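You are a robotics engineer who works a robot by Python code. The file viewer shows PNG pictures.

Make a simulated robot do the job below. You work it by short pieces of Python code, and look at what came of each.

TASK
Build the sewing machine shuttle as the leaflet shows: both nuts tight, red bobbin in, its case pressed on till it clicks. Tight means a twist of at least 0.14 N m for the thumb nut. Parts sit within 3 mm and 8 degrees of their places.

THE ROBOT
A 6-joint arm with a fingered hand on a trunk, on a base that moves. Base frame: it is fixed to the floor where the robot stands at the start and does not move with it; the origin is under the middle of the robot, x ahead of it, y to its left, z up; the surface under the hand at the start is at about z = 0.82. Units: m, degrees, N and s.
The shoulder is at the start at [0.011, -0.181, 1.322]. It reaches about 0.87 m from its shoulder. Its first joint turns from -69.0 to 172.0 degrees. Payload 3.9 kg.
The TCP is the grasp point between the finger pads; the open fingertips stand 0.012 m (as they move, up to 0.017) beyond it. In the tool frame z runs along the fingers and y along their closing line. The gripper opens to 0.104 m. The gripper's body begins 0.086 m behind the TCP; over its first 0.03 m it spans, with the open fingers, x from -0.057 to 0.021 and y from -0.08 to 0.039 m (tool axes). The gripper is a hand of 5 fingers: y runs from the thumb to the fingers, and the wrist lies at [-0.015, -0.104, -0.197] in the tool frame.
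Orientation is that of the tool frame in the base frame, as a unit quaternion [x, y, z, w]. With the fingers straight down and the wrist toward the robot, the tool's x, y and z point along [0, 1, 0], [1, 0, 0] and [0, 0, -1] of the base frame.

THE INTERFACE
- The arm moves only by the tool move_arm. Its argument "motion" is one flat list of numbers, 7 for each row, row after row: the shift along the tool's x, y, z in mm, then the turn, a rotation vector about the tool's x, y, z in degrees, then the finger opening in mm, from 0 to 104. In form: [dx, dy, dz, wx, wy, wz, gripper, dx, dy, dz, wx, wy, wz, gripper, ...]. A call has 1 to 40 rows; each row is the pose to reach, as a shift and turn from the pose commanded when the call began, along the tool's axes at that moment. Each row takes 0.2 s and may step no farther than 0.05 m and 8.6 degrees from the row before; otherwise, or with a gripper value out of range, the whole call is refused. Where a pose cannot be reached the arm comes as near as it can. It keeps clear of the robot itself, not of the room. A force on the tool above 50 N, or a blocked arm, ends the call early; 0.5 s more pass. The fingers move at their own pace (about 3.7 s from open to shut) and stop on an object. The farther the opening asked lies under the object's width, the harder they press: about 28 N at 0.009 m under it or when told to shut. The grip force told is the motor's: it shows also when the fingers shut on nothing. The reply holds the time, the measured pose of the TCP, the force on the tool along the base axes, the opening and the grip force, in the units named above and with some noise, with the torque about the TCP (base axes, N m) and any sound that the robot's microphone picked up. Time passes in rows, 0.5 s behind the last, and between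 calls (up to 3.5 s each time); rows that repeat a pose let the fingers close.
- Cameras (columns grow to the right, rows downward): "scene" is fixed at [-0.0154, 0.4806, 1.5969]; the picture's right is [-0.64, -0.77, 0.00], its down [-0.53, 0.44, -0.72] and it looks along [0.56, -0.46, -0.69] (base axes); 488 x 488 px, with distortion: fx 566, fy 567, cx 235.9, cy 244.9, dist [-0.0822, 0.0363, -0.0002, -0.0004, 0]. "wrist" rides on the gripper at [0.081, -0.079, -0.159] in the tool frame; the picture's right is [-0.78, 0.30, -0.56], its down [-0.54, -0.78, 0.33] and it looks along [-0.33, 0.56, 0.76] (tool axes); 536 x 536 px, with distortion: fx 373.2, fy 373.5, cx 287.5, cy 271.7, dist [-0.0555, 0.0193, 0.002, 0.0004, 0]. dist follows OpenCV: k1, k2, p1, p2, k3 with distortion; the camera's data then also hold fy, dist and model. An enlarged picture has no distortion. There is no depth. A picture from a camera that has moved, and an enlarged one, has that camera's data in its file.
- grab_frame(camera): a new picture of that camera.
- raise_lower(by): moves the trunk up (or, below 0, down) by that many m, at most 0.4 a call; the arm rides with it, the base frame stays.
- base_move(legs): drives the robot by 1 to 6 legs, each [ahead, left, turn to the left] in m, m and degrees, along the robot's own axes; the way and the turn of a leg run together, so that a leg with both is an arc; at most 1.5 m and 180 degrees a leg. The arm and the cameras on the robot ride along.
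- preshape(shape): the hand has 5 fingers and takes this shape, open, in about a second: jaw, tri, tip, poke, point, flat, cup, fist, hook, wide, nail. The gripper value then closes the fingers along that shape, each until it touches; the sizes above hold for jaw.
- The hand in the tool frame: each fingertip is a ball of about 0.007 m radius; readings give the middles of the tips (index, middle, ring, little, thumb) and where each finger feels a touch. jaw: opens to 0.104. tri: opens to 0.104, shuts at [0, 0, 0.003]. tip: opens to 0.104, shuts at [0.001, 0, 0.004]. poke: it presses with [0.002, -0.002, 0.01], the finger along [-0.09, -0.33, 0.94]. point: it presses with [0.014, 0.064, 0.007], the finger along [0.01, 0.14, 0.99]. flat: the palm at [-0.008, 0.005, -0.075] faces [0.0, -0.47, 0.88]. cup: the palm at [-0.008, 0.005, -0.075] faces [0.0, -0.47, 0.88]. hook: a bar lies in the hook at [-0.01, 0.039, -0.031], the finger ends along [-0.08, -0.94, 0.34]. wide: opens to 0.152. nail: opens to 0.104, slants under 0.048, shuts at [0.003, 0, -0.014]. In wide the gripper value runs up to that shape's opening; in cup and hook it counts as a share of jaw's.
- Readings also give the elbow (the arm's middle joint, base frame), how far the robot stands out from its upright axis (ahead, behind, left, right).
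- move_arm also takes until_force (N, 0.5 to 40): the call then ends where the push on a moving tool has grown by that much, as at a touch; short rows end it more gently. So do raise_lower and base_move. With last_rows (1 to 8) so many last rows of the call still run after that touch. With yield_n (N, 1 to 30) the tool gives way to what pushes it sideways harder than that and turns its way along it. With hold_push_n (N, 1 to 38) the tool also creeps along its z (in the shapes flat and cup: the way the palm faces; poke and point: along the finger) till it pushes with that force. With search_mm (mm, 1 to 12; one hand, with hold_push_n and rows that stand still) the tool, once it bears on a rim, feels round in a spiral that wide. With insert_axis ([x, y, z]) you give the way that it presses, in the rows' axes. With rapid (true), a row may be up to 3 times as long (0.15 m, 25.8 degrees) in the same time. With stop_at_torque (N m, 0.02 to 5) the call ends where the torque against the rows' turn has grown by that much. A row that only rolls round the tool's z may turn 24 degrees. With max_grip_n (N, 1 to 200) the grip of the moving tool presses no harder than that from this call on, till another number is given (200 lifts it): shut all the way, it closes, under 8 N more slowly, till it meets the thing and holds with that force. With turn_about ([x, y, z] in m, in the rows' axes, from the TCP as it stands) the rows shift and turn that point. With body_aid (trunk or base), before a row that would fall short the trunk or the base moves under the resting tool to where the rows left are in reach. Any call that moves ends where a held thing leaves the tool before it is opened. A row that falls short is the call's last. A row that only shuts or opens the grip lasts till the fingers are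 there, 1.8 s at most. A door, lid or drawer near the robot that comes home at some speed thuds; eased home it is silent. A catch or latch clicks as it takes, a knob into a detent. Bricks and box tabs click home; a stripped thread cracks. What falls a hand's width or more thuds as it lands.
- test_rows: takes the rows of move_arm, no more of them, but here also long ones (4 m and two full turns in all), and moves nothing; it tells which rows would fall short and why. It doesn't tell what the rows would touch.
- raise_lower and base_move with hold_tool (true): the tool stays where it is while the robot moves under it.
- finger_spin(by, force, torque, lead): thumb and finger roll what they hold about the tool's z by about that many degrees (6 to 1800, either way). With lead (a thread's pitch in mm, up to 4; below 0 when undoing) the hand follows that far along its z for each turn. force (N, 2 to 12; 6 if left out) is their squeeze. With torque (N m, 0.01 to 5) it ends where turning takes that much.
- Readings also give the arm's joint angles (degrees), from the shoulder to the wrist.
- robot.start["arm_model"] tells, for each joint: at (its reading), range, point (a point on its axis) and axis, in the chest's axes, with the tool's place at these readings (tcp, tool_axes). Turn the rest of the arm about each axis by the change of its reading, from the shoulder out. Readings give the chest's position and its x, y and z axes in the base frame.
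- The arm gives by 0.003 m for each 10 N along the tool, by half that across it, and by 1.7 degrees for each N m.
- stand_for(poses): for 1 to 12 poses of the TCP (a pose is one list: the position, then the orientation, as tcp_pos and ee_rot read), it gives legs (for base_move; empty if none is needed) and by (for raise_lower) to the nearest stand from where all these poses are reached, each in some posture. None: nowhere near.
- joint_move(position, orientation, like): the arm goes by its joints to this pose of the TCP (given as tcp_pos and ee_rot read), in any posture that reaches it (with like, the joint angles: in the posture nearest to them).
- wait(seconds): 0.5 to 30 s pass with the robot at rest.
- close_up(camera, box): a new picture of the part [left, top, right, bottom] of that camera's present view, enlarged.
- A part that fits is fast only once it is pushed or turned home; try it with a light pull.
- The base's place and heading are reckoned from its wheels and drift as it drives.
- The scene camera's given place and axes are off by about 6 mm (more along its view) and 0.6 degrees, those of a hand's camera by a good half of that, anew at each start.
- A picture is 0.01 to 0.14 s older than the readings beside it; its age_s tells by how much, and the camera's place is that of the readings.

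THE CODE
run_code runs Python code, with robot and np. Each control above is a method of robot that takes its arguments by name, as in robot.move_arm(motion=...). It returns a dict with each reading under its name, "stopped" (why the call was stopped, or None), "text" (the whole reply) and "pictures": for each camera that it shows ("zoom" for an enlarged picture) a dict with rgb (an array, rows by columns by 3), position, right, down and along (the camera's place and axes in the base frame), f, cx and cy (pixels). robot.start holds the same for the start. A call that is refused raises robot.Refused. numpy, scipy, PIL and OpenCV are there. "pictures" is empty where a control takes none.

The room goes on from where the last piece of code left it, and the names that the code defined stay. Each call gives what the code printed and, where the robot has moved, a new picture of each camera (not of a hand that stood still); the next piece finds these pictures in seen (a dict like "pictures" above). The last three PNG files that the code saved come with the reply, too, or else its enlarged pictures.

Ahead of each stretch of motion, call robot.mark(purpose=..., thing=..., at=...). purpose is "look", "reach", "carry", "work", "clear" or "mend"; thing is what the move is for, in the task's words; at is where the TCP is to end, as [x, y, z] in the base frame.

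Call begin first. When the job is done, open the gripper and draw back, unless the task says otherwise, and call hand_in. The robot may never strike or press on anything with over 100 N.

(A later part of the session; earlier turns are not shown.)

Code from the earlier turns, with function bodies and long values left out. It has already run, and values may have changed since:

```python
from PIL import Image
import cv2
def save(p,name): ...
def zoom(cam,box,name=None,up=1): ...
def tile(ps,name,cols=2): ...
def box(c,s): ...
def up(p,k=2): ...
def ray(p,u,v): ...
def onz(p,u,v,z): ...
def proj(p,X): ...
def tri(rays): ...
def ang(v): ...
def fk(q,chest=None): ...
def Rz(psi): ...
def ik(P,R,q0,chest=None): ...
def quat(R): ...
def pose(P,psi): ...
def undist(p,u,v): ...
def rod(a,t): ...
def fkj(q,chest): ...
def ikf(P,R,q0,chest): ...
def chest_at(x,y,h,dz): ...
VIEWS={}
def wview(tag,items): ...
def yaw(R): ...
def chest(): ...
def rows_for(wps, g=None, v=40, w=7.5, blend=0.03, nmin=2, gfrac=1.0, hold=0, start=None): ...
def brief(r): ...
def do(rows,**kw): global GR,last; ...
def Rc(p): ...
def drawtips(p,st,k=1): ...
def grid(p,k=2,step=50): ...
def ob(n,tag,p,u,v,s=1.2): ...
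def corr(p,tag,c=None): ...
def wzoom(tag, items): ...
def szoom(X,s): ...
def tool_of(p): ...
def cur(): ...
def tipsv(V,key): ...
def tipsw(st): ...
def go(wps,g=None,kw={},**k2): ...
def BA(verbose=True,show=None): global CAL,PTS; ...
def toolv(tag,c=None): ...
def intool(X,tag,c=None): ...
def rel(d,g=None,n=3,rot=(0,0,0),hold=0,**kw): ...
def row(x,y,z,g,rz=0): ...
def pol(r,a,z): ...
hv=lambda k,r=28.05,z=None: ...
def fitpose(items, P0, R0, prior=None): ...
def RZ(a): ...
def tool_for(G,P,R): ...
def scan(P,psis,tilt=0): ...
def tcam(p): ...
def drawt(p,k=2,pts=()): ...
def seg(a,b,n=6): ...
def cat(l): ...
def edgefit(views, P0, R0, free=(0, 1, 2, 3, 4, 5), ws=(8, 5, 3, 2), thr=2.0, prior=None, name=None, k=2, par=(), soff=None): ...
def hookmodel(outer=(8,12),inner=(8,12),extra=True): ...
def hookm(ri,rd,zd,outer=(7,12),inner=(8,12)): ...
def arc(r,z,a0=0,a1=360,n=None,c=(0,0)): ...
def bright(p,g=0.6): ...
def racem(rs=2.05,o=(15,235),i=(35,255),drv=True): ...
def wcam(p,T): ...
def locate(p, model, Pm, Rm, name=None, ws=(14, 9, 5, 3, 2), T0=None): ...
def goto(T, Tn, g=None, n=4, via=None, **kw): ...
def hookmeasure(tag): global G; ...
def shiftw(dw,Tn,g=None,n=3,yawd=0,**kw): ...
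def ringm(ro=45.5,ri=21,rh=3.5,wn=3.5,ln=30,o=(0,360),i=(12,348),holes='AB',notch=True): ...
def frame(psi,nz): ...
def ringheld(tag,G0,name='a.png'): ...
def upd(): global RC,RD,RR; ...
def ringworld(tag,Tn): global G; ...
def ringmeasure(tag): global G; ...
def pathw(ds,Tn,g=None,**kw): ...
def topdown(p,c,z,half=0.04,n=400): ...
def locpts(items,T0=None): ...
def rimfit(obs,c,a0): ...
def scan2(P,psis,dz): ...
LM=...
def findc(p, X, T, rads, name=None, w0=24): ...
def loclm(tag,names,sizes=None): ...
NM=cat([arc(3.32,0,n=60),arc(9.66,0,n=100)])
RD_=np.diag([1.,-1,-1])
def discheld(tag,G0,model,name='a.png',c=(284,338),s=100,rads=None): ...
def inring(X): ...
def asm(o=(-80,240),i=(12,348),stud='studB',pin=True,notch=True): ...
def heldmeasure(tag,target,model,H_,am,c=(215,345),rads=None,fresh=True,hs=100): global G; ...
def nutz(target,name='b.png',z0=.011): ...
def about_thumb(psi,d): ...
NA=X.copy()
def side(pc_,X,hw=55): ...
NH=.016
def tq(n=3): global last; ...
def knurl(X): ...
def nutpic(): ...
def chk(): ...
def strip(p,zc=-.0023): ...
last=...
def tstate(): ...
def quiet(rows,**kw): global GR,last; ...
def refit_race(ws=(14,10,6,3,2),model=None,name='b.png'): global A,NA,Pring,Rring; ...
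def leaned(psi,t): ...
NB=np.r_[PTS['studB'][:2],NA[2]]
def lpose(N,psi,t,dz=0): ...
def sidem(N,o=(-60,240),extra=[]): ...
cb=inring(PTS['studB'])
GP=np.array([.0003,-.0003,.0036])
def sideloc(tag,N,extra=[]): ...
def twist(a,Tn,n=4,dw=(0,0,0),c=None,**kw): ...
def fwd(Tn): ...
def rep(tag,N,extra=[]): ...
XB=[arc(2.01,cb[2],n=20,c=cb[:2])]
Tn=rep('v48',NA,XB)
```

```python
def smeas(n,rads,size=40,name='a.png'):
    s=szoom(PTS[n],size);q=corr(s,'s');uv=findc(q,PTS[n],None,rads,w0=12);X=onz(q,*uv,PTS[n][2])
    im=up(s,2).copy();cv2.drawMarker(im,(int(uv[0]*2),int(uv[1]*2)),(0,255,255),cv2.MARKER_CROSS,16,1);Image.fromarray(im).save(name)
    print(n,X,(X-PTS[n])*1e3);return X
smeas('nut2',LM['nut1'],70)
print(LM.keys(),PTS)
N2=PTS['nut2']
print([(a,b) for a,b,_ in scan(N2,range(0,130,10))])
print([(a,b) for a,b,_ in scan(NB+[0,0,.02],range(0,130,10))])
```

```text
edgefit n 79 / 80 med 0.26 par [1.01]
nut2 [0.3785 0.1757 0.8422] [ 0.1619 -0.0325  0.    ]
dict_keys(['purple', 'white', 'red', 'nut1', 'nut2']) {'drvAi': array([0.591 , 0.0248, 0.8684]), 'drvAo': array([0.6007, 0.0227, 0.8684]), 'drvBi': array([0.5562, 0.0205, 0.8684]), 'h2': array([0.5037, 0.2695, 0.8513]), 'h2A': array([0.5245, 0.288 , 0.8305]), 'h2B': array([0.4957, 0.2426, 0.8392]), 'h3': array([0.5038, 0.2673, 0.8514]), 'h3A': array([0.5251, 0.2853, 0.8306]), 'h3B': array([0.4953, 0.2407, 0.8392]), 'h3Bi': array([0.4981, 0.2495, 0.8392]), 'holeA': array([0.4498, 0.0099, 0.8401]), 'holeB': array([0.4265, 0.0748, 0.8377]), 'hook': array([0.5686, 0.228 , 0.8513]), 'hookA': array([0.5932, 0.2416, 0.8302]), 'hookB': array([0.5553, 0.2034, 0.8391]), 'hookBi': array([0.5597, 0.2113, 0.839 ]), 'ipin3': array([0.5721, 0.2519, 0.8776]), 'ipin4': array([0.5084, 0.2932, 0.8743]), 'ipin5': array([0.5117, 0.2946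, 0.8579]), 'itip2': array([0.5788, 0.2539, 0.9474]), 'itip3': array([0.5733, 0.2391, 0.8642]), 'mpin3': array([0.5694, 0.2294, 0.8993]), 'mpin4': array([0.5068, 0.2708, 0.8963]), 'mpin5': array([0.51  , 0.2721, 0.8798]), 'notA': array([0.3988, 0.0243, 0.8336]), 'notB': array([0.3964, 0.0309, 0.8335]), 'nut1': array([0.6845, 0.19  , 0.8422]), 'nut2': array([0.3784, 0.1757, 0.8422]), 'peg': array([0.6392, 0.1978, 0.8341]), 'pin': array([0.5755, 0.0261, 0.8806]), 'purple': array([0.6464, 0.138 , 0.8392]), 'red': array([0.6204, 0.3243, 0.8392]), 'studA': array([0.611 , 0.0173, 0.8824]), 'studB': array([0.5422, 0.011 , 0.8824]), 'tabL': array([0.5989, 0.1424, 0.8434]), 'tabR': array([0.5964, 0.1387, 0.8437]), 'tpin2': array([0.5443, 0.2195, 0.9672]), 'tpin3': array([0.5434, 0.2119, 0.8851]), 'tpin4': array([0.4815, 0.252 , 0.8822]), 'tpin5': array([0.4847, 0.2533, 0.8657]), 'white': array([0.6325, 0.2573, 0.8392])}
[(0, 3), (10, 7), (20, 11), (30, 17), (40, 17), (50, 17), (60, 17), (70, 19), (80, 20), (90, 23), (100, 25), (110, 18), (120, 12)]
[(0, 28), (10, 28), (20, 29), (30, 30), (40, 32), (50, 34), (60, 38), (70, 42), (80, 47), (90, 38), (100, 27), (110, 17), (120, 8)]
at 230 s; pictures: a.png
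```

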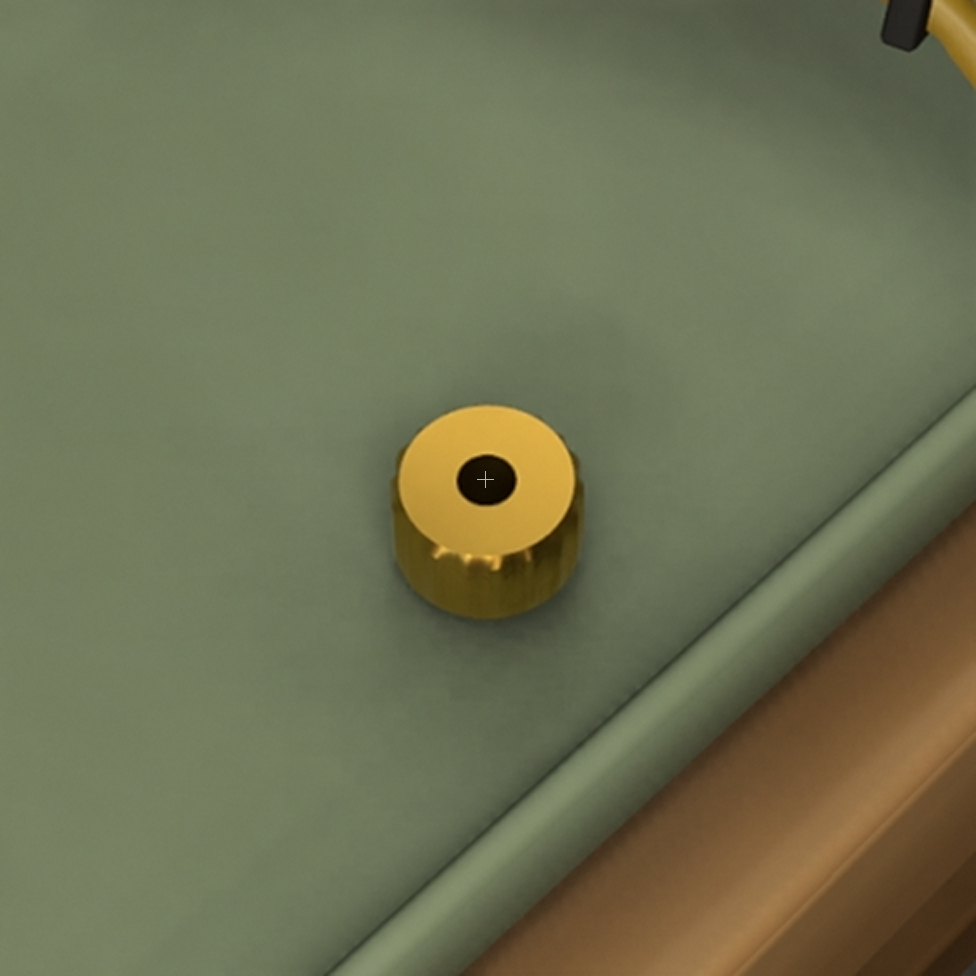

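```python
P,R=cur()
robot.mark(purpose='clear',thing='thumb nut',at=[float(x) for x in P+[0,0,.03]])
pathw([(0,0,0),(0,0,0),(0,0,0),(0,0,1),(0,0,10),(0,0,28)],Tn,g=29)
Tg=(N2+[0,0,-.0015]-Rz(75)@[.0003,0,0],Rz(75))
robot.mark(purpose='reach',thing='second thumb nut',at=[float(x) for x in Tg[0]])
go([(Tg[0]+[0.01,-.005,.075],75),(Tg[0]+[0,0,.018],75)],g=29)
Tn=loclm('v49',['nut2'])
```

```text
t 232.1 stop: None tcp [0.6102, 0.0193, 0.9172] yaw 3.1 z [ 0.043 -0.816 -0.577] F [0.3, 1.1, -0.3] T [0.04, 0.04, 0.0] grip 0.0282 0.0
   fingertips: [[0.0001, 0.0215, 0.0045], [-0.0084, -0.0037, -0.048], [-0.025, -0.0069, -0.0561], [-0.037, -0.008, -0.0619], [0.0007, -0.0222, 0.0026]] | joint angles: [20.5, 8.8, 0.0, 76.3, -51.7, -77.7, 9.2] | joints allow a turn about the tool's z of: [80.0, -120.0] | chest position: [-0.0533, 0.1647, 1.2869]
   cam-tcp [0.611  0.0191 0.9162]
rows 16 margin 11.8
t 236.3 stop: None tcp [0.3794, 0.1785, 0.8598] yaw 74.7 z [ 0.004  0.001 -1.   ] F [0.1, -0.5, 0.4] T [-0.02, -0.03, 0.02] grip 0.0282 0.1
   fingertips: [[0.0001, 0.0215, 0.0045], [-0.0084, -0.0037, -0.048], [-0.025, -0.0069, -0.0561], [-0.037, -0.008, -0.0619], [0.0007, -0.0222, 0.0026]] | joint angles: [-9.5, 18.7, 0.0, 127.3, 39.1, -82.7, -29.1] | joints allow a turn about the tool's z of: [30.0, -60.0] | chest position: [-0.0538, 0.1648, 1.287]
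   cam-tcp [0.3799 0.1796 0.8586] err mm [ 1.2  4.  -0.1] yaw 74.85 z [ 0.0029  0.0028 -1.    ]
cam in tool [ 0.081 -0.079 -0.159]
  edgefit n 75 / 80 med 0.15 par [1.01]
  tool fix [-1.02 -0.15 -0.62 -0.    0.   -0.  ] res [-0.  0.]
at 236 s; pictures: scene, wrist, a.png
```

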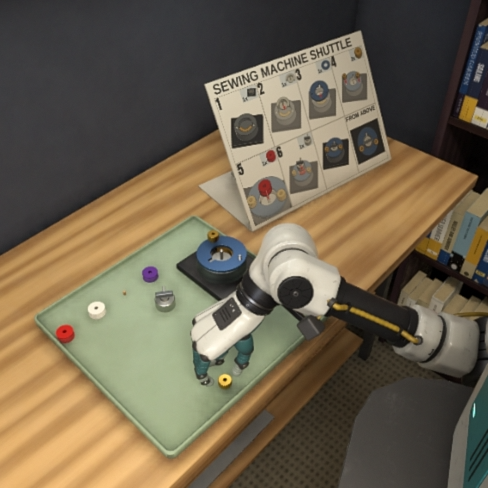

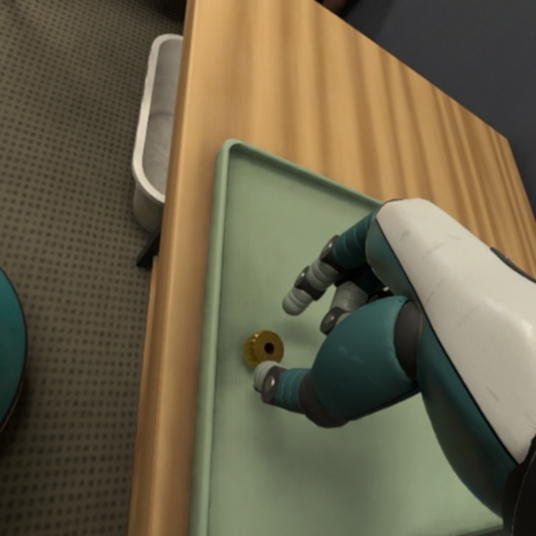

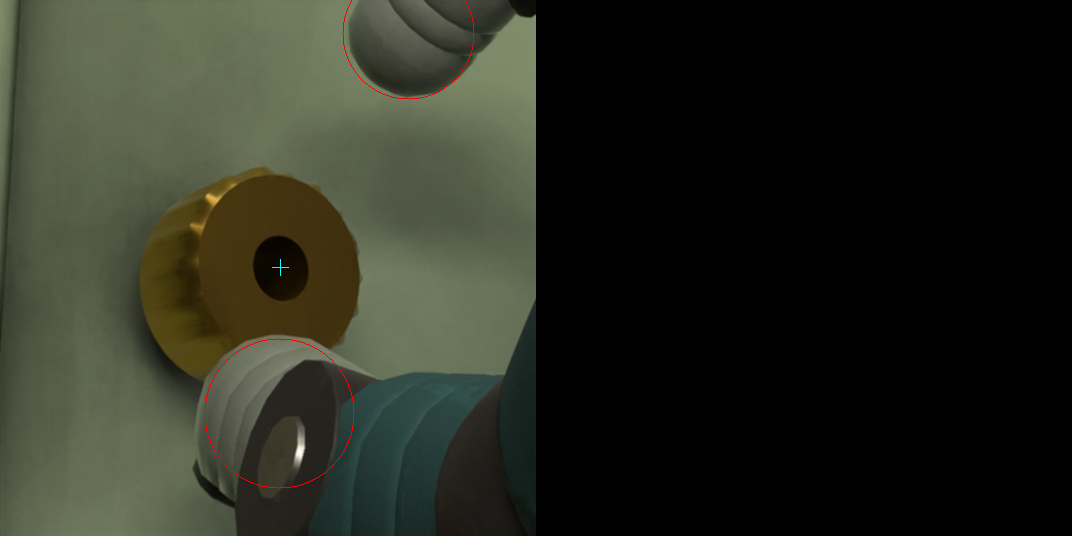

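```python
refit_race();nutz(PTS['studA'],name='c.png',z0=.008)
goto((Tg[0]+[0,0,.0005],Tg[1]),Tn,n=4,until_force=4)
Tn=loclm('v50',['nut2']);print((N2-Tn[0])@Tn[1]*1e3)
s=szoom(N2+[0,0,.005],70);Image.fromarray(up(s,2)).save('b.png')
```

```text
edgefit n 164 / 165 med 0.24 par []
ring moved [-0.1683  0.1142  0.    ] -0.018148535232882068
RC [0.5753 0.0267 0.8695] 95.24462140648548 pin [ 0.0825 -0.5817 11.1456]
  edgefit n 79 / 80 med 0.22 par [1.01]
nut top above stud top mm 7.65 miss px 0.5
  shift [-0.78 -3.82 16.82] turn [ 0.19  0.12 -0.15]
t 237.5 stop: None tcp [0.3792, 0.1731, 0.8415] yaw 74.7 z [ 0.004 -0.001 -1.   ] F [-0.1, 0.3, -0.8] T [0.0, 0.02, -0.03] grip 0.0282 0.1
   fingertips: [[0.0001, 0.0215, 0.0045], [-0.0084, -0.0037, -0.048], [-0.025, -0.0069, -0.0561], [-0.037, -0.008, -0.0619], [0.0007, -0.0222, 0.0026]] | joint angles: [-11.0, 18.9, 0.0, 125.3, 39.2, -79.8, -30.9] | joints allow a turn about the tool's z of: [30.0, -60.0] | chest position: [-0.0539, 0.1648, 1.287]
   cam-tcp [0.3779 0.1735 0.8409] yaw 74.89 z [ 0.0024  0.0013 -1.    ]
cam in tool [ 0.081 -0.079 -0.159]
  edgefit n 78 / 80 med 0.18 par [1.01]
  tool fix [-0.62  0.8  -0.1  -0.   -0.    0.  ] res [-0. -0.]
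[-0.7172  1.6991 -1.3787]
at 238 s; pictures: scene, wrist, c.png, a.png, b.png
```

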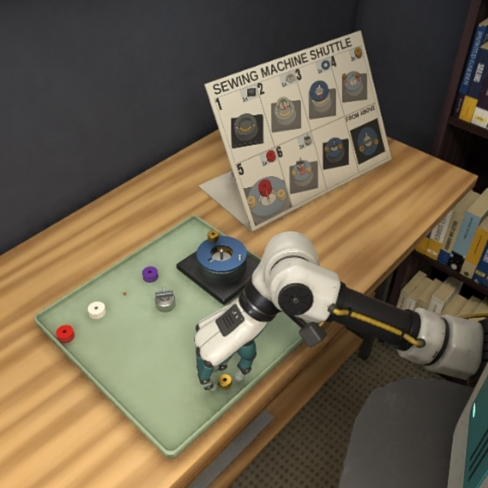

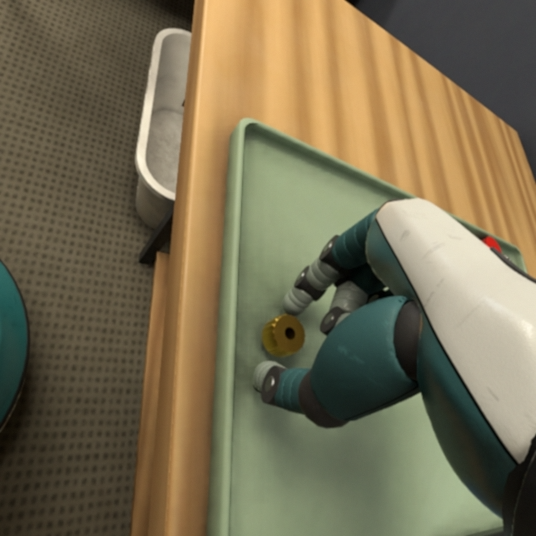

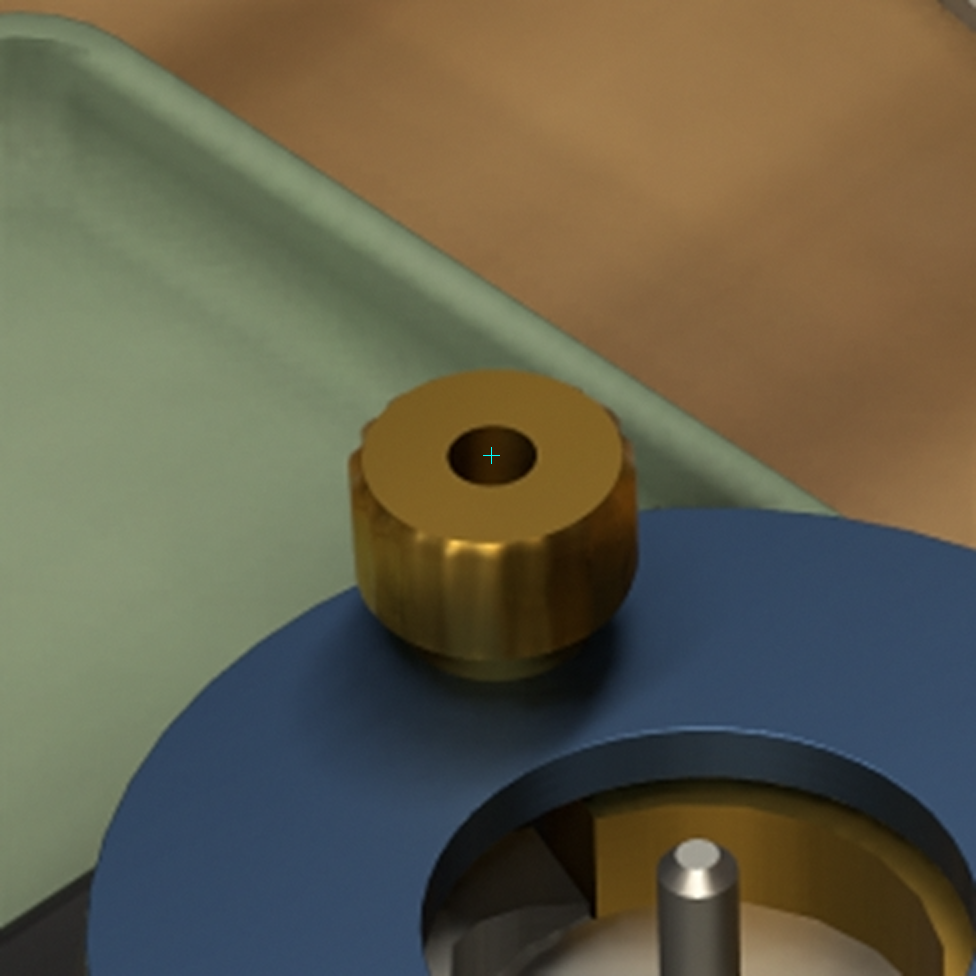

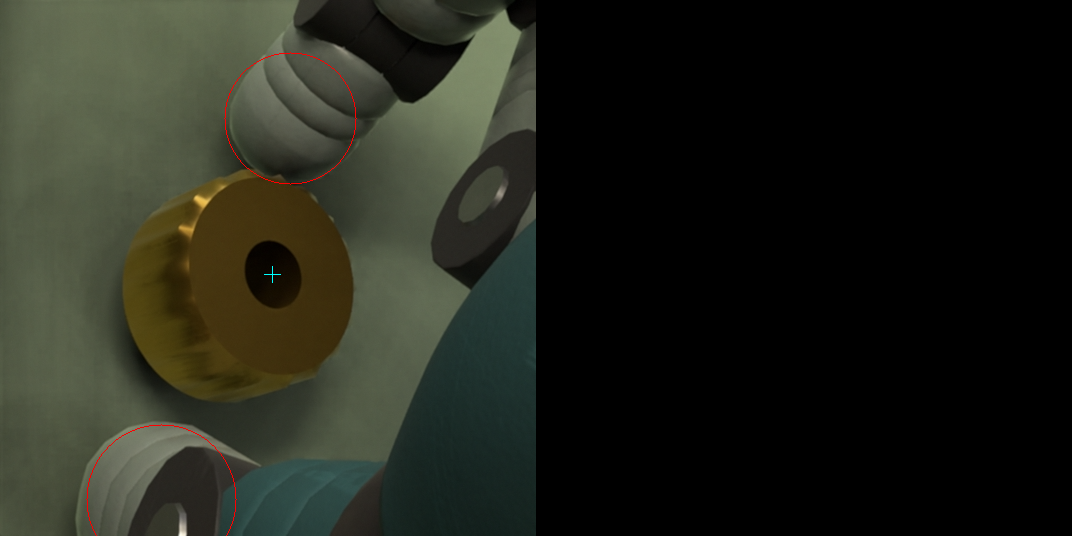

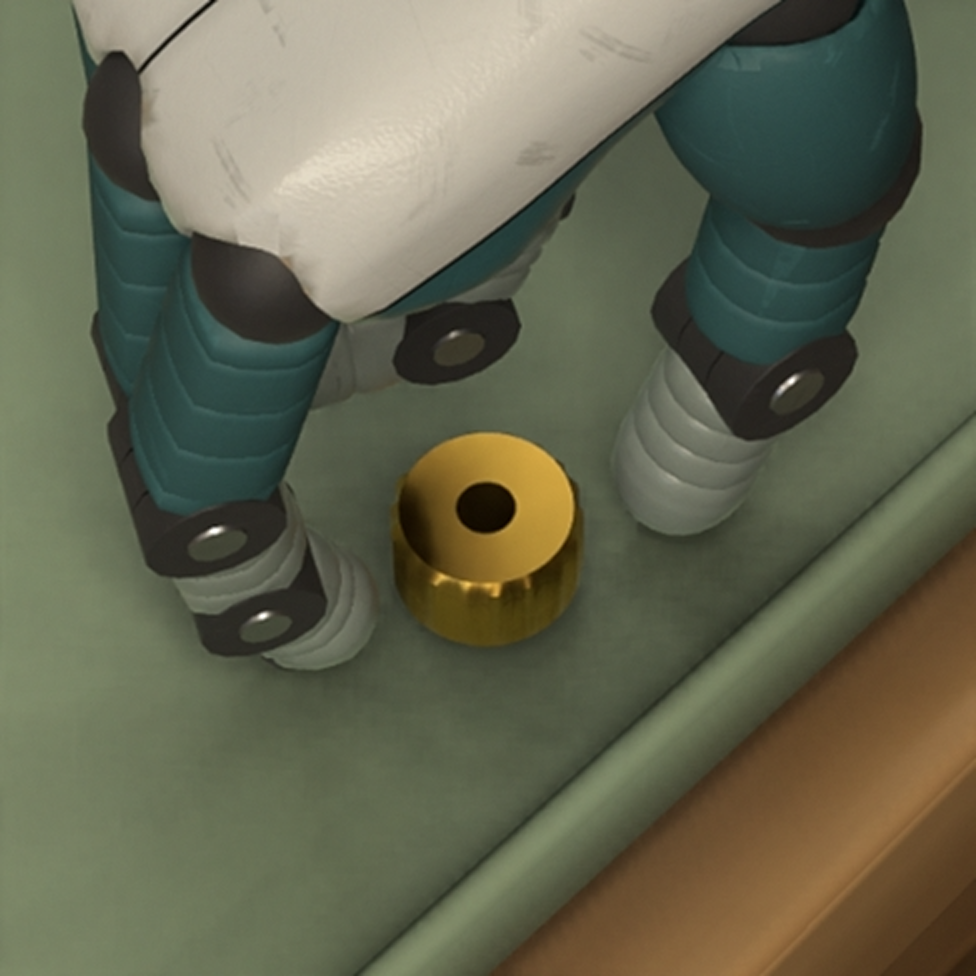

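```python
do([row(-.9,1.6,0,0)]*7,max_grip_n=6)
G=discheld('v51',(np.array([.0003,0,-.0014]),RD_),NM)
```

```text
t 239.4 stop: None tcp [0.3779, 0.1761, 0.8416] yaw 74.7 z [ 0.004 -0.001 -1.   ] F [0.4, 0.5, 0.7] T [0.0, 0.02, -0.01] grip 0.0156 5.9
   mean force: [0.07, 0.03, 0.3] | fingertips: [[-0.0003, 0.0163, 0.0047], [-0.0079, -0.0034, -0.0557], [-0.025, -0.006, -0.0643], [-0.0368, -0.0067, -0.069], [0.0003, -0.0146, 0.0026]] | touch: [[-0.0004, 0.0115, 0.0041], -, -, -, [0.0011, -0.0094, 0.0027]] | joint angles: [-10.5, 18.3, 0.0, 124.9, 38.9, -80.1, -31.2] | joints allow a turn about the tool's z of: [30.0, -60.0] | chest position: [-0.0538, 0.1648, 1.287]
  edgefit n 78 / 80 med 0.24 par [1.]
  edgefit n 152 / 160 med 0.02 par []
held in tool [ 0.92  0.47 -2.92] [-0.004   0.0203 -0.9998] tilt 1.2
at 239 s; pictures: scene, wrist, a.png
```

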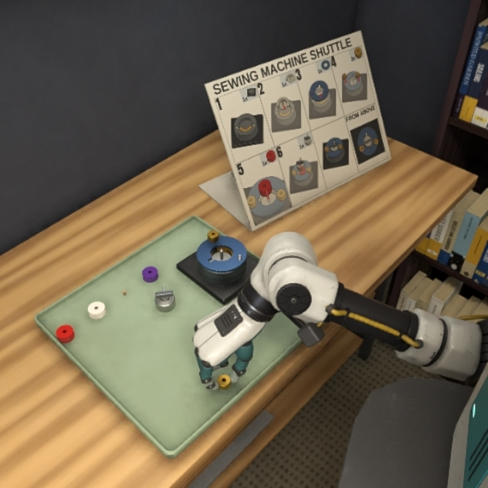

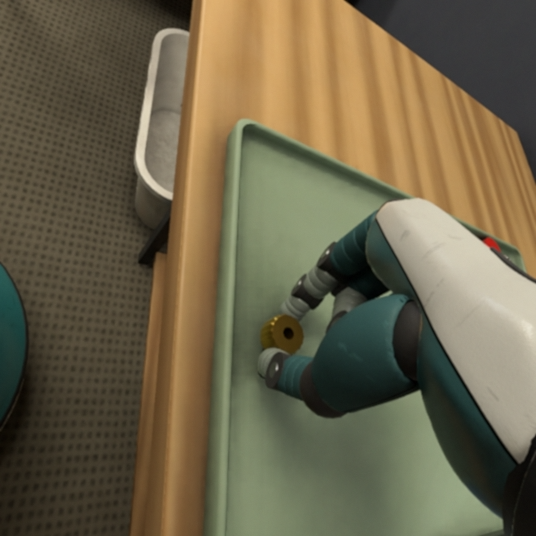

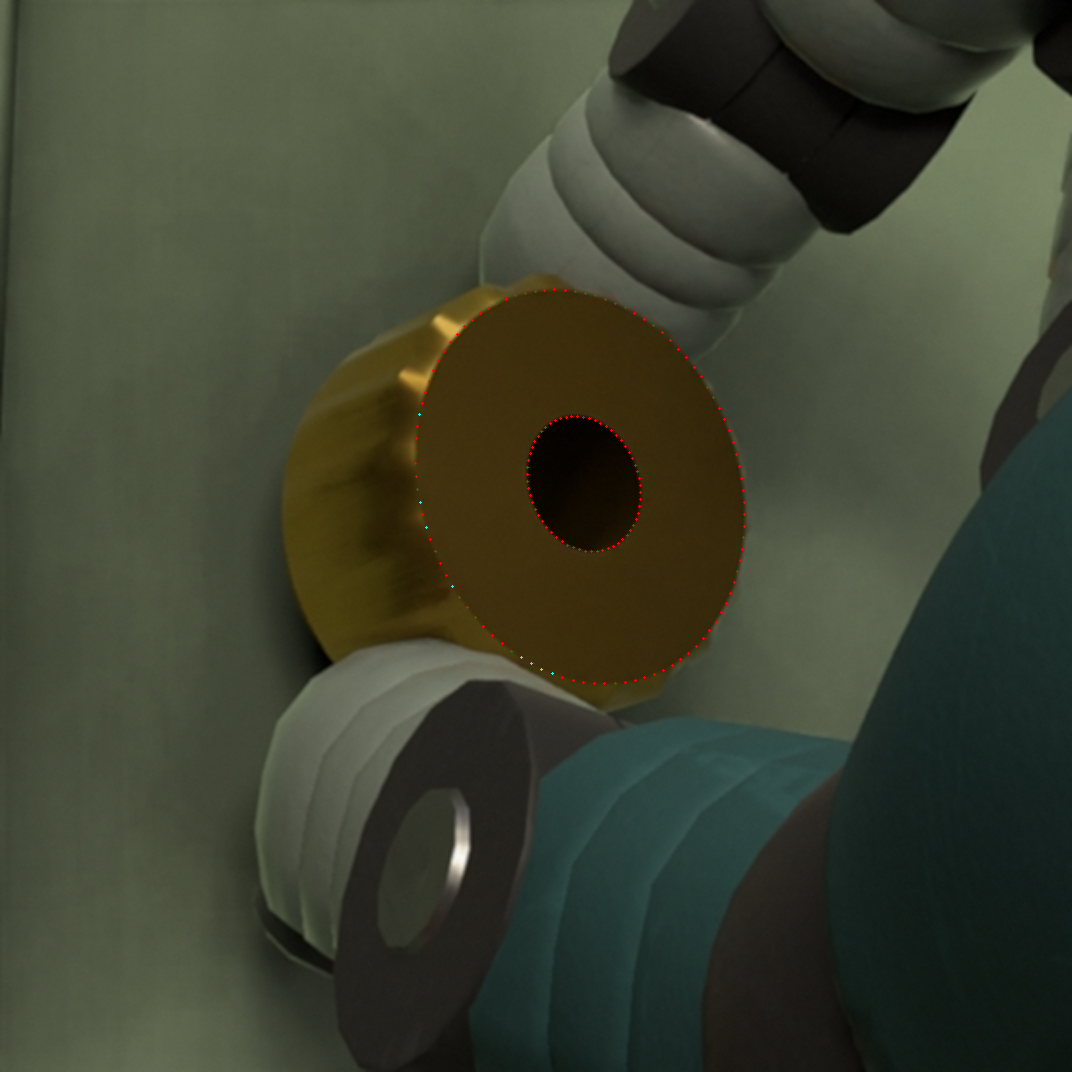

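```python
B=PTS['studB'];P,R=cur()
G=(np.array([.0006,.0007,-.0022]),RD_)
Tb=lambda h:B+[0,0,NH+h]-Rz(65)@G[0]
robot.mark(purpose='carry',thing='second thumb nut',at=[float(x) for x in Tb(-.004)])
go([(P+[0,0,.075],74),(Tb(.03),65),(Tb(.007),65)],v=32,blend=.04)
Tn,P,R=heldmeasure('v52',B,NM,NH,asm(o=(-60,200),stud=None),c=(240,320))
```

```text
rows 13 margin 11.6
t 242.6 stop: None tcp [0.5427, 0.0118, 0.9051] yaw 65.4 z [-0.004 -0.001 -1.   ] F [-0.4, 0.2, -1.1] T [0.01, 0.0, 0.01] grip 0.0181 5.7
   fingertips: [[0.0012, 0.0154, 0.0045], [-0.008, -0.0025, -0.0583], [-0.0245, -0.0048, -0.0668], [-0.0367, -0.0053, -0.0711], [-0.0005, -0.0156, 0.0025]] | touch: [[-0.0005, 0.0111, 0.0039], -, -, -, [0.0012, -0.0111, 0.003]] | joint angles: [-8.6, 67.2, 0.0, 103.8, 82.4, -52.7, -28.6] | joints allow a turn about the tool's z of: [140.0, -60.0] | chest position: [-0.0512, 0.1629, 1.2864]
   cam-tcp [0.5419 0.0124 0.9035] err mm [-0.3  2.2  0.3] yaw 65.59 z [-0.0036 -0.0001 -1.    ]
  edgefit n 79 / 80 med 0.26 par [1.]
  edgefit n 155 / 160 med 0.24 par []
held in tool [ 1.07 -0.16 -3.43] [-0.0092  0.0317 -0.9995] tilt 1.9
  edgefit n 112 / 157 med 0.39 par []
  tool fix [2.53 0.07 4.3 ] [-1.24  3.89 -0.08]
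  edgefit n 210 / 320 med 0.25 par []
wrist only [ 1.66  1.7  28.9 ] both: top [ 2.23  1.94 27.88] axis [0.0826 0.0431 0.9957] bottom [ 0.91  1.25 11.95]
at 243 s; pictures: scene, wrist, a.png, b.png
```

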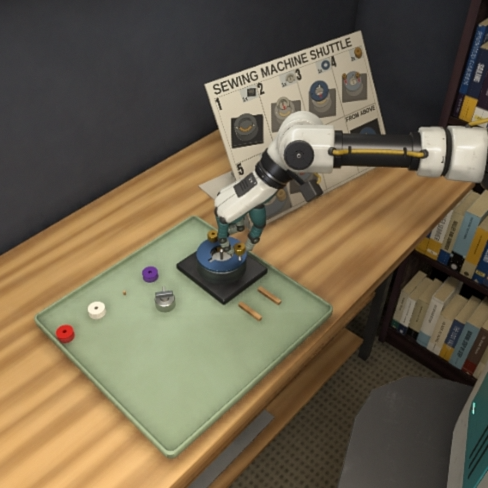

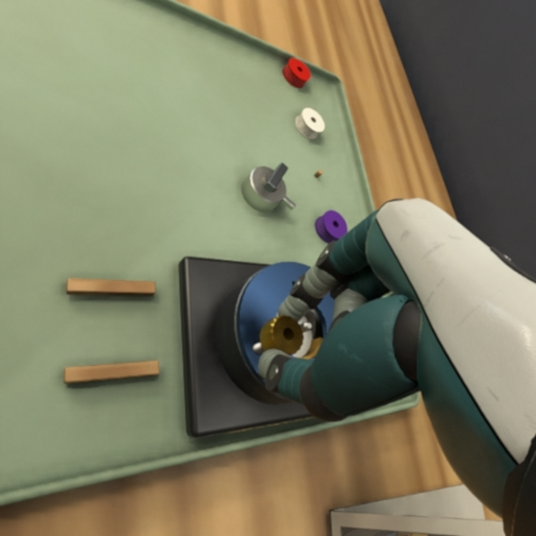

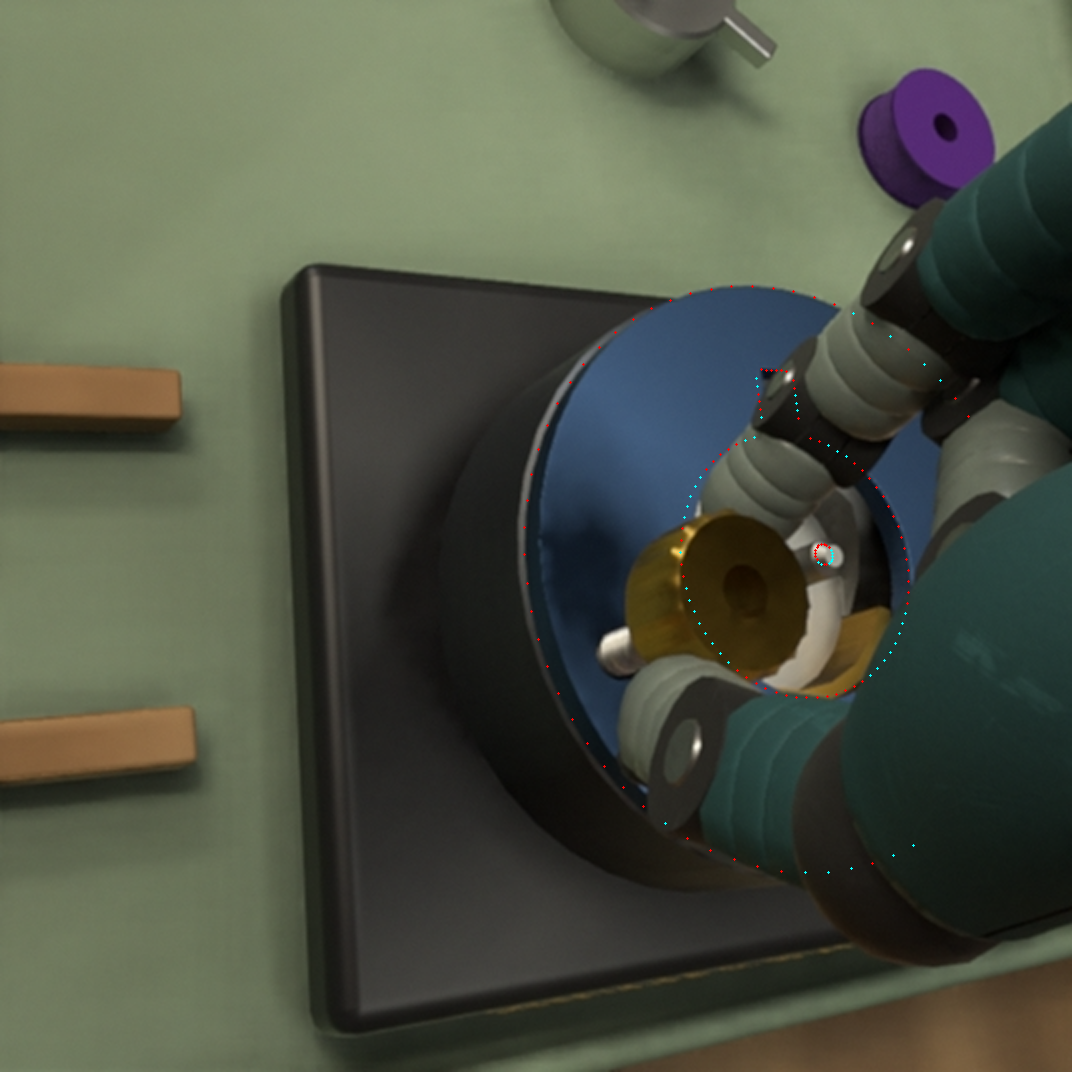

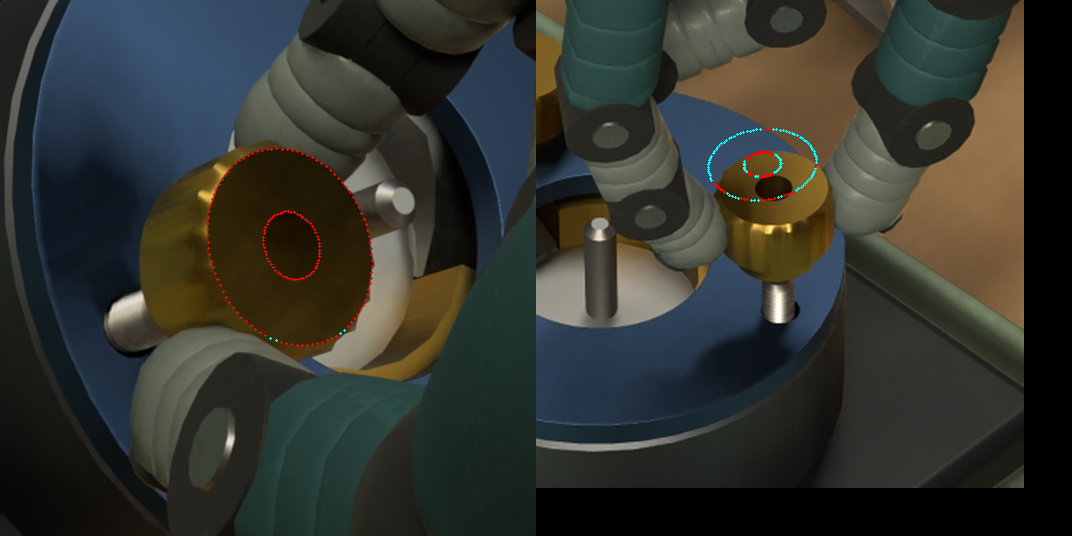

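```python
LM['pin']=[(1.55,0,360)]
def nutmeas(tag,target,names=('purple','white','pin'),rads=None,model=None,H_=NH,hs=100):
    global G
    rads=rads or LM['nut1'];model=model or NM
    G=discheld(tag,G,model,name=None,rads=rads,s=hs)
    ps=wzoom(tag,{n:(PTS[n],100) for n in names});T=cur()
    items=[(p,PTS[n],findc(p,PTS[n],T,LM[n])) for n,p in zip(names,ps) if n!='pin']
    T=locpts(items)
    if 'pin' in names:
        items.append((ps[-1],PTS['pin'],findc(ps[-1],PTS['pin'],T,LM['pin'],w0=6)));T=locpts(items)
    ims=[]
    for p,_,uv in items:
        im=up(p,1).copy();cv2.drawMarker(im,(int(uv[0]),int(uv[1])),(0,255,255),cv2.MARKER_CROSS,16,1);ims.append(im)
    tile(ims,'a.png')
    s=szoom(target+[0,0,.012],50);q=corr(s,'s');P0=T[0]+T[1]@G[0]
    P,R=edgefit([(wcam(VIEWS[tag]['held'],T),model),(q,model)],P0,T[1]@G[1],free=(0,1,2,3,4),name='b.png',k=1,ws=(12,8,5,3,2))
    print('wrist only',((P0-target)*1e3).round(2),'both: top',((P-target)*1e3).round(2),'axis',R[:,2],'bottom',((P-R[:,2]*H_-target)*1e3).round(2),'in tool',(P-T[0])@T[1]*1e3)
    return T,P,R
Tn,P,R=nutmeas('v52',B)
```

```text
  edgefit n 79 / 80 med 0.26 par [0.99]
  edgefit n 155 / 160 med 0.23 par []
held in tool [ 1.06 -0.14 -3.4 ] [-0.0092  0.0311 -0.9995] tilt 1.9
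cam in tool [ 0.081 -0.079 -0.159]
  edgefit n 78 / 80 med 0.23 par [1.]
  edgefit n 80 / 80 med 0.24 par [1.]
  tool fix [-0.09  0.2   0.08 -0.   -0.    0.01] res [ 0. -0. -0.  0.]
  edgefit n 40 / 40 med 0.03 par [1.05]
  tool fix [ 0.1  -0.05  0.28 -0.01  0.04  0.08] res [-0.3 -0.3  0.1  0.1  0.2  0.1]
  edgefit n 313 / 320 med 0.25 par []
wrist only [-0.99  1.52 24.8 ] both: top [-0.55  1.71 24.1 ] axis [0.0189 0.0217 0.9996] bottom [-0.85  1.36  8.1 ] in tool [ 0.7277  0.2127 -2.6976]
at 243 s; pictures: a.png, b.png
```

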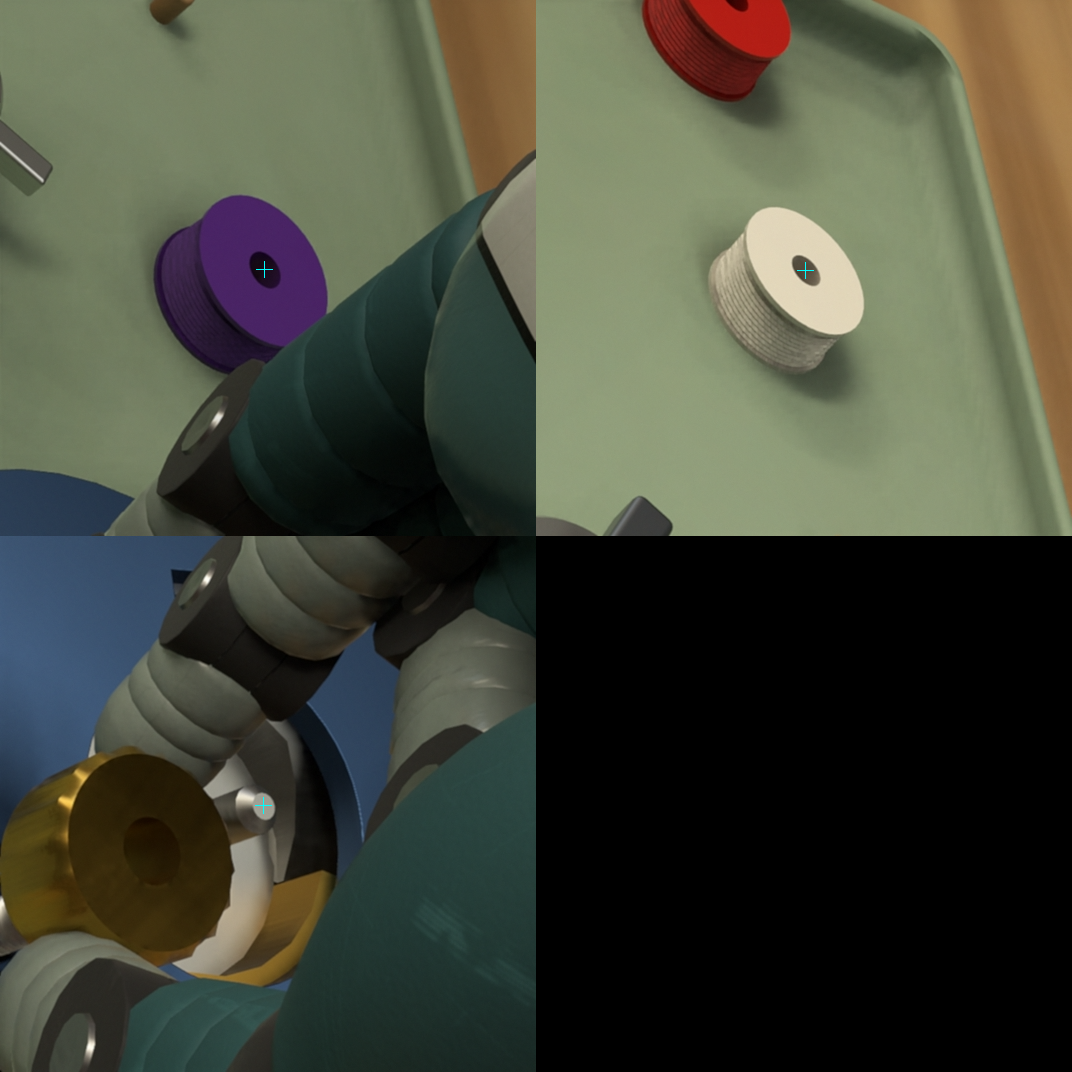

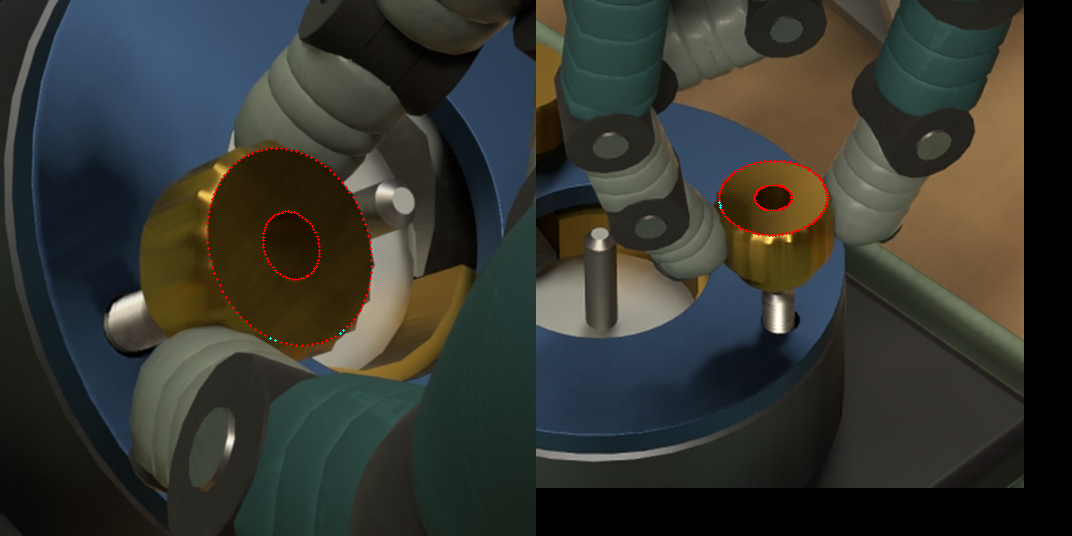

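```python
shiftw((.8,-1.4,-6.5),Tn,n=3,until_force=3)
Tn,P,R=nutmeas('v53',B,names=('white','red','pin'))
```

```text
t 243.6 stop: None tcp [0.5437, 0.0096, 0.897] yaw 65.4 z [-0.004 -0.001 -1.   ] F [0.9, 0.9, -0.4] T [0.03, 0.01, 0.0] grip 0.0181 6.1
   fingertips: [[0.0012, 0.0154, 0.0045], [-0.008, -0.0025, -0.0583], [-0.0245, -0.0048, -0.0668], [-0.0367, -0.0053, -0.0711], [-0.0005, -0.0156, 0.0025]] | touch: [[0.0001, 0.0104, 0.0043], -, -, -, [0.0005, -0.01, 0.0032]] | joint angles: [-7.9, 65.6, 0.0, 102.5, 81.8, -53.6, -29.9] | joints allow a turn about the tool's z of: [140.0, -60.0] | chest position: [-0.0511, 0.1628, 1.2864]
   cam-tcp [0.5427 0.0097 0.8949] yaw 65.49 z [-0.0036  0.0005 -1.    ]
  edgefit n 79 / 80 med 0.26 par [0.99]
  edgefit n 157 / 160 med 0.07 par []
held in tool [ 1.06 -0.15 -3.41] [-0.0081  0.0305 -0.9995] tilt 1.8
cam in tool [ 0.081 -0.079 -0.159]
  edgefit n 80 / 80 med 0.24 par [1.]
  edgefit n 80 / 80 med 0.25 par [1.]
  tool fix [-0.    0.55  0.57  0.02 -0.01  0.01] res [ 0.  -0.1 -0.   0.1]
  edgefit n 39 / 40 med 0.03 par [1.05]
  tool fix [ 0.5   0.27  1.08 -0.04  0.03  0.12] res [-0.3 -0.1  0.1  0.1  0.2  0. ]
  edgefit n 313 / 320 med 0.25 par []
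wrist only [ 0.17 -0.88 17.02] both: top [ 0.6  -0.7  16.36] axis [0.0182 0.0221 0.9996] bottom [ 0.3  -1.06  0.37] in tool [ 0.7395  0.1889 -2.7479]
at 244 s; pictures: scene, wrist, a.png, b.png
```

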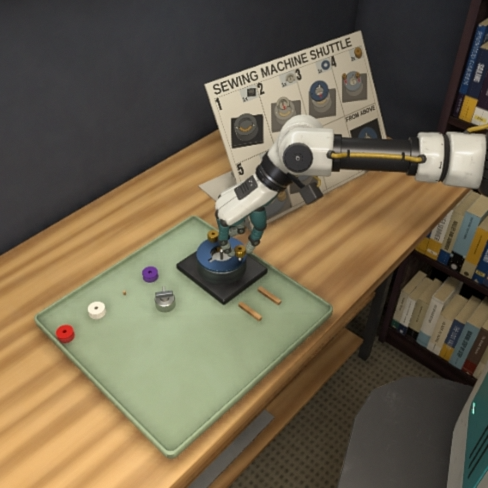

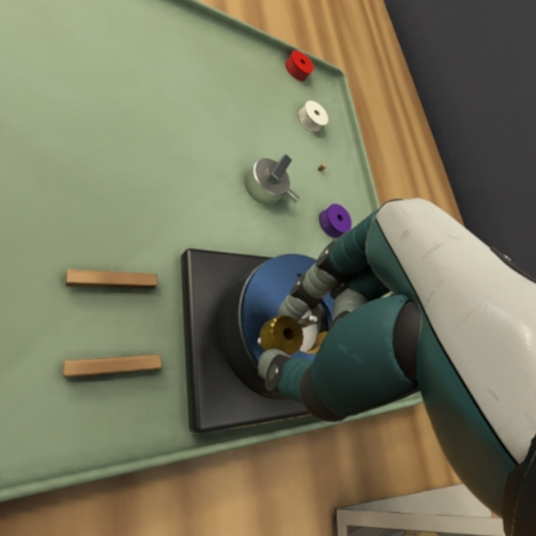

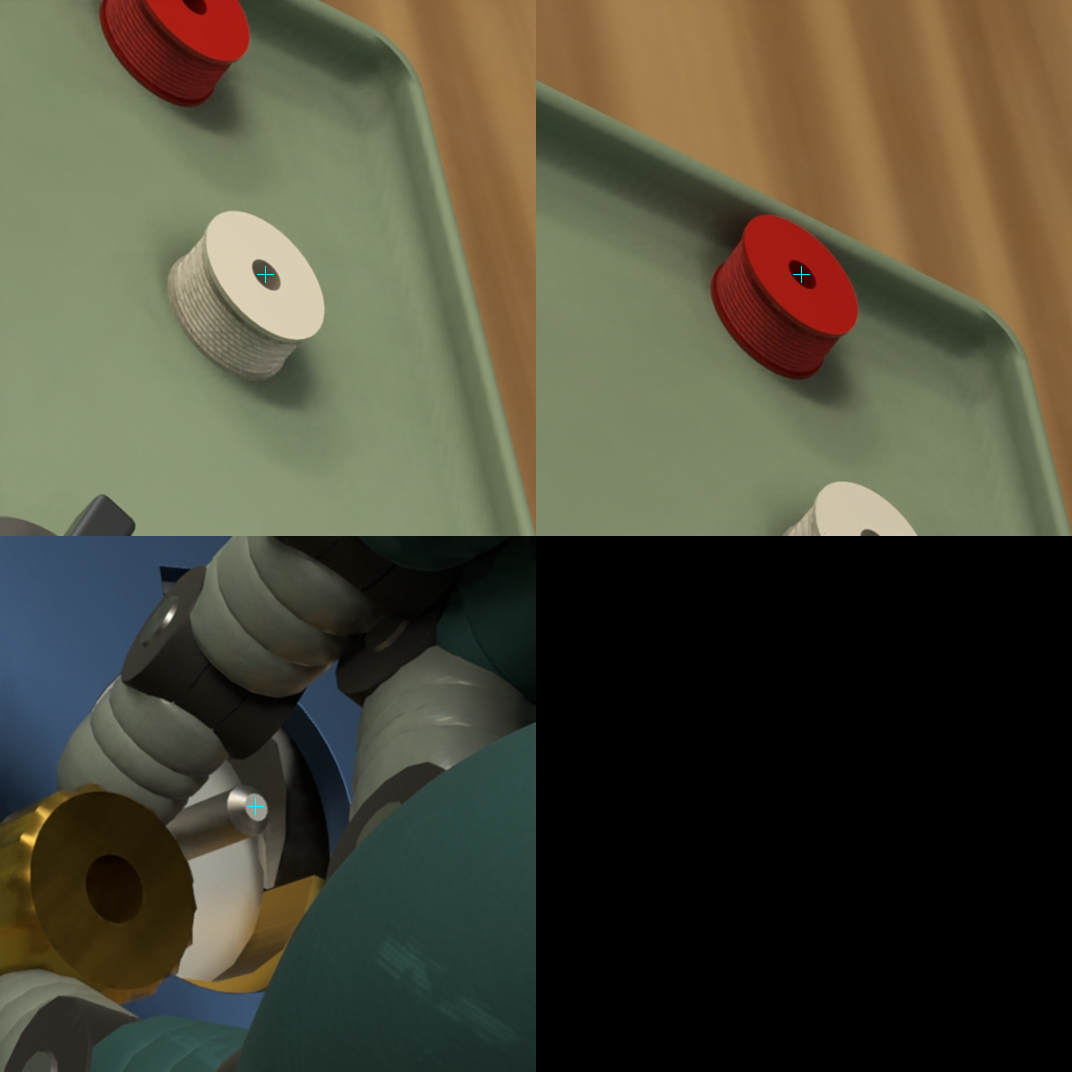

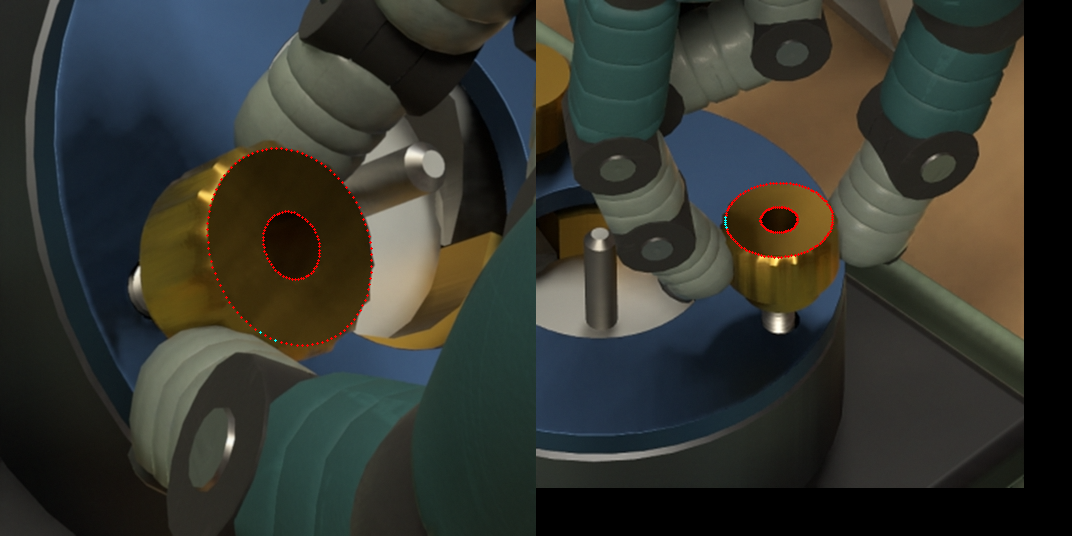

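```python
pathw([(-.3,.7,-.3),(-.3,.7,-1.5),(-.3,.7,-2.7),(-.3,.7,-3.8),(-.3,.7,-4.8)],Tn,until_force=2.5)
Tn,P,R=nutmeas('v54',B,names=('white','red','pin'))
```

```text
t 245.7 stop: None tcp [0.5436, 0.009, 0.8931] yaw 65.4 z [-0.002  0.    -1.   ] F [0.0, 1.3, 0.4] T [0.04, 0.0, 0.03] grip 0.0163 6.3
   fingertips: [[0.0003, 0.0163, 0.0046], [-0.008, -0.0025, -0.0583], [-0.0245, -0.0048, -0.0668], [-0.0367, -0.0053, -0.0711], [-0.0005, -0.0156, 0.0025]] | touch: [[-0.0002, 0.0112, 0.0035], -, -, -, [0.0009, -0.0094, 0.0029]] | joint angles: [-8.0, 65.0, 0.0, 102.3, 81.4, -53.5, -30.3] | joints allow a turn about the tool's z of: [140.0, -60.0] | chest position: [-0.051, 0.1632, 1.2864]
   cam-tcp [0.5439 0.009  0.8933]
  edgefit n 77 / 80 med 0.09 par [1.]
  edgefit n 156 / 160 med 0.03 par []
held in tool [ 1.38  0.12 -3.09] [-0.0008  0.0002 -1.    ] tilt 0.0
cam in tool [ 0.081 -0.079 -0.159]
  edgefit n 80 / 80 med 0.24 par [1.01]
  edgefit n 80 / 80 med 0.25 par [1.01]
  tool fix [-1.69  0.85 -0.63 -0.02  0.02  0.07] res [-0.2 -0.1  0.1  0.1]
  edgefit n 40 / 40 med 0.05 par [1.05]
  tool fix [-1.5   1.03 -0.63 -0.04  0.03  0.08] res [-0.3 -0.   0.1  0.   0.  -0. ]
  edgefit n 309 / 320 med 0.24 par []
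wrist only [-0.8  -0.4  13.33] both: top [-0.05 -0.09 12.21] axis [-0.0075 -0.0035  1.    ] bottom [ 0.07 -0.03 -3.79] in tool [ 0.8197  0.7117 -1.9712]
at 246 s; pictures: scene, wrist, a.png, b.png
```

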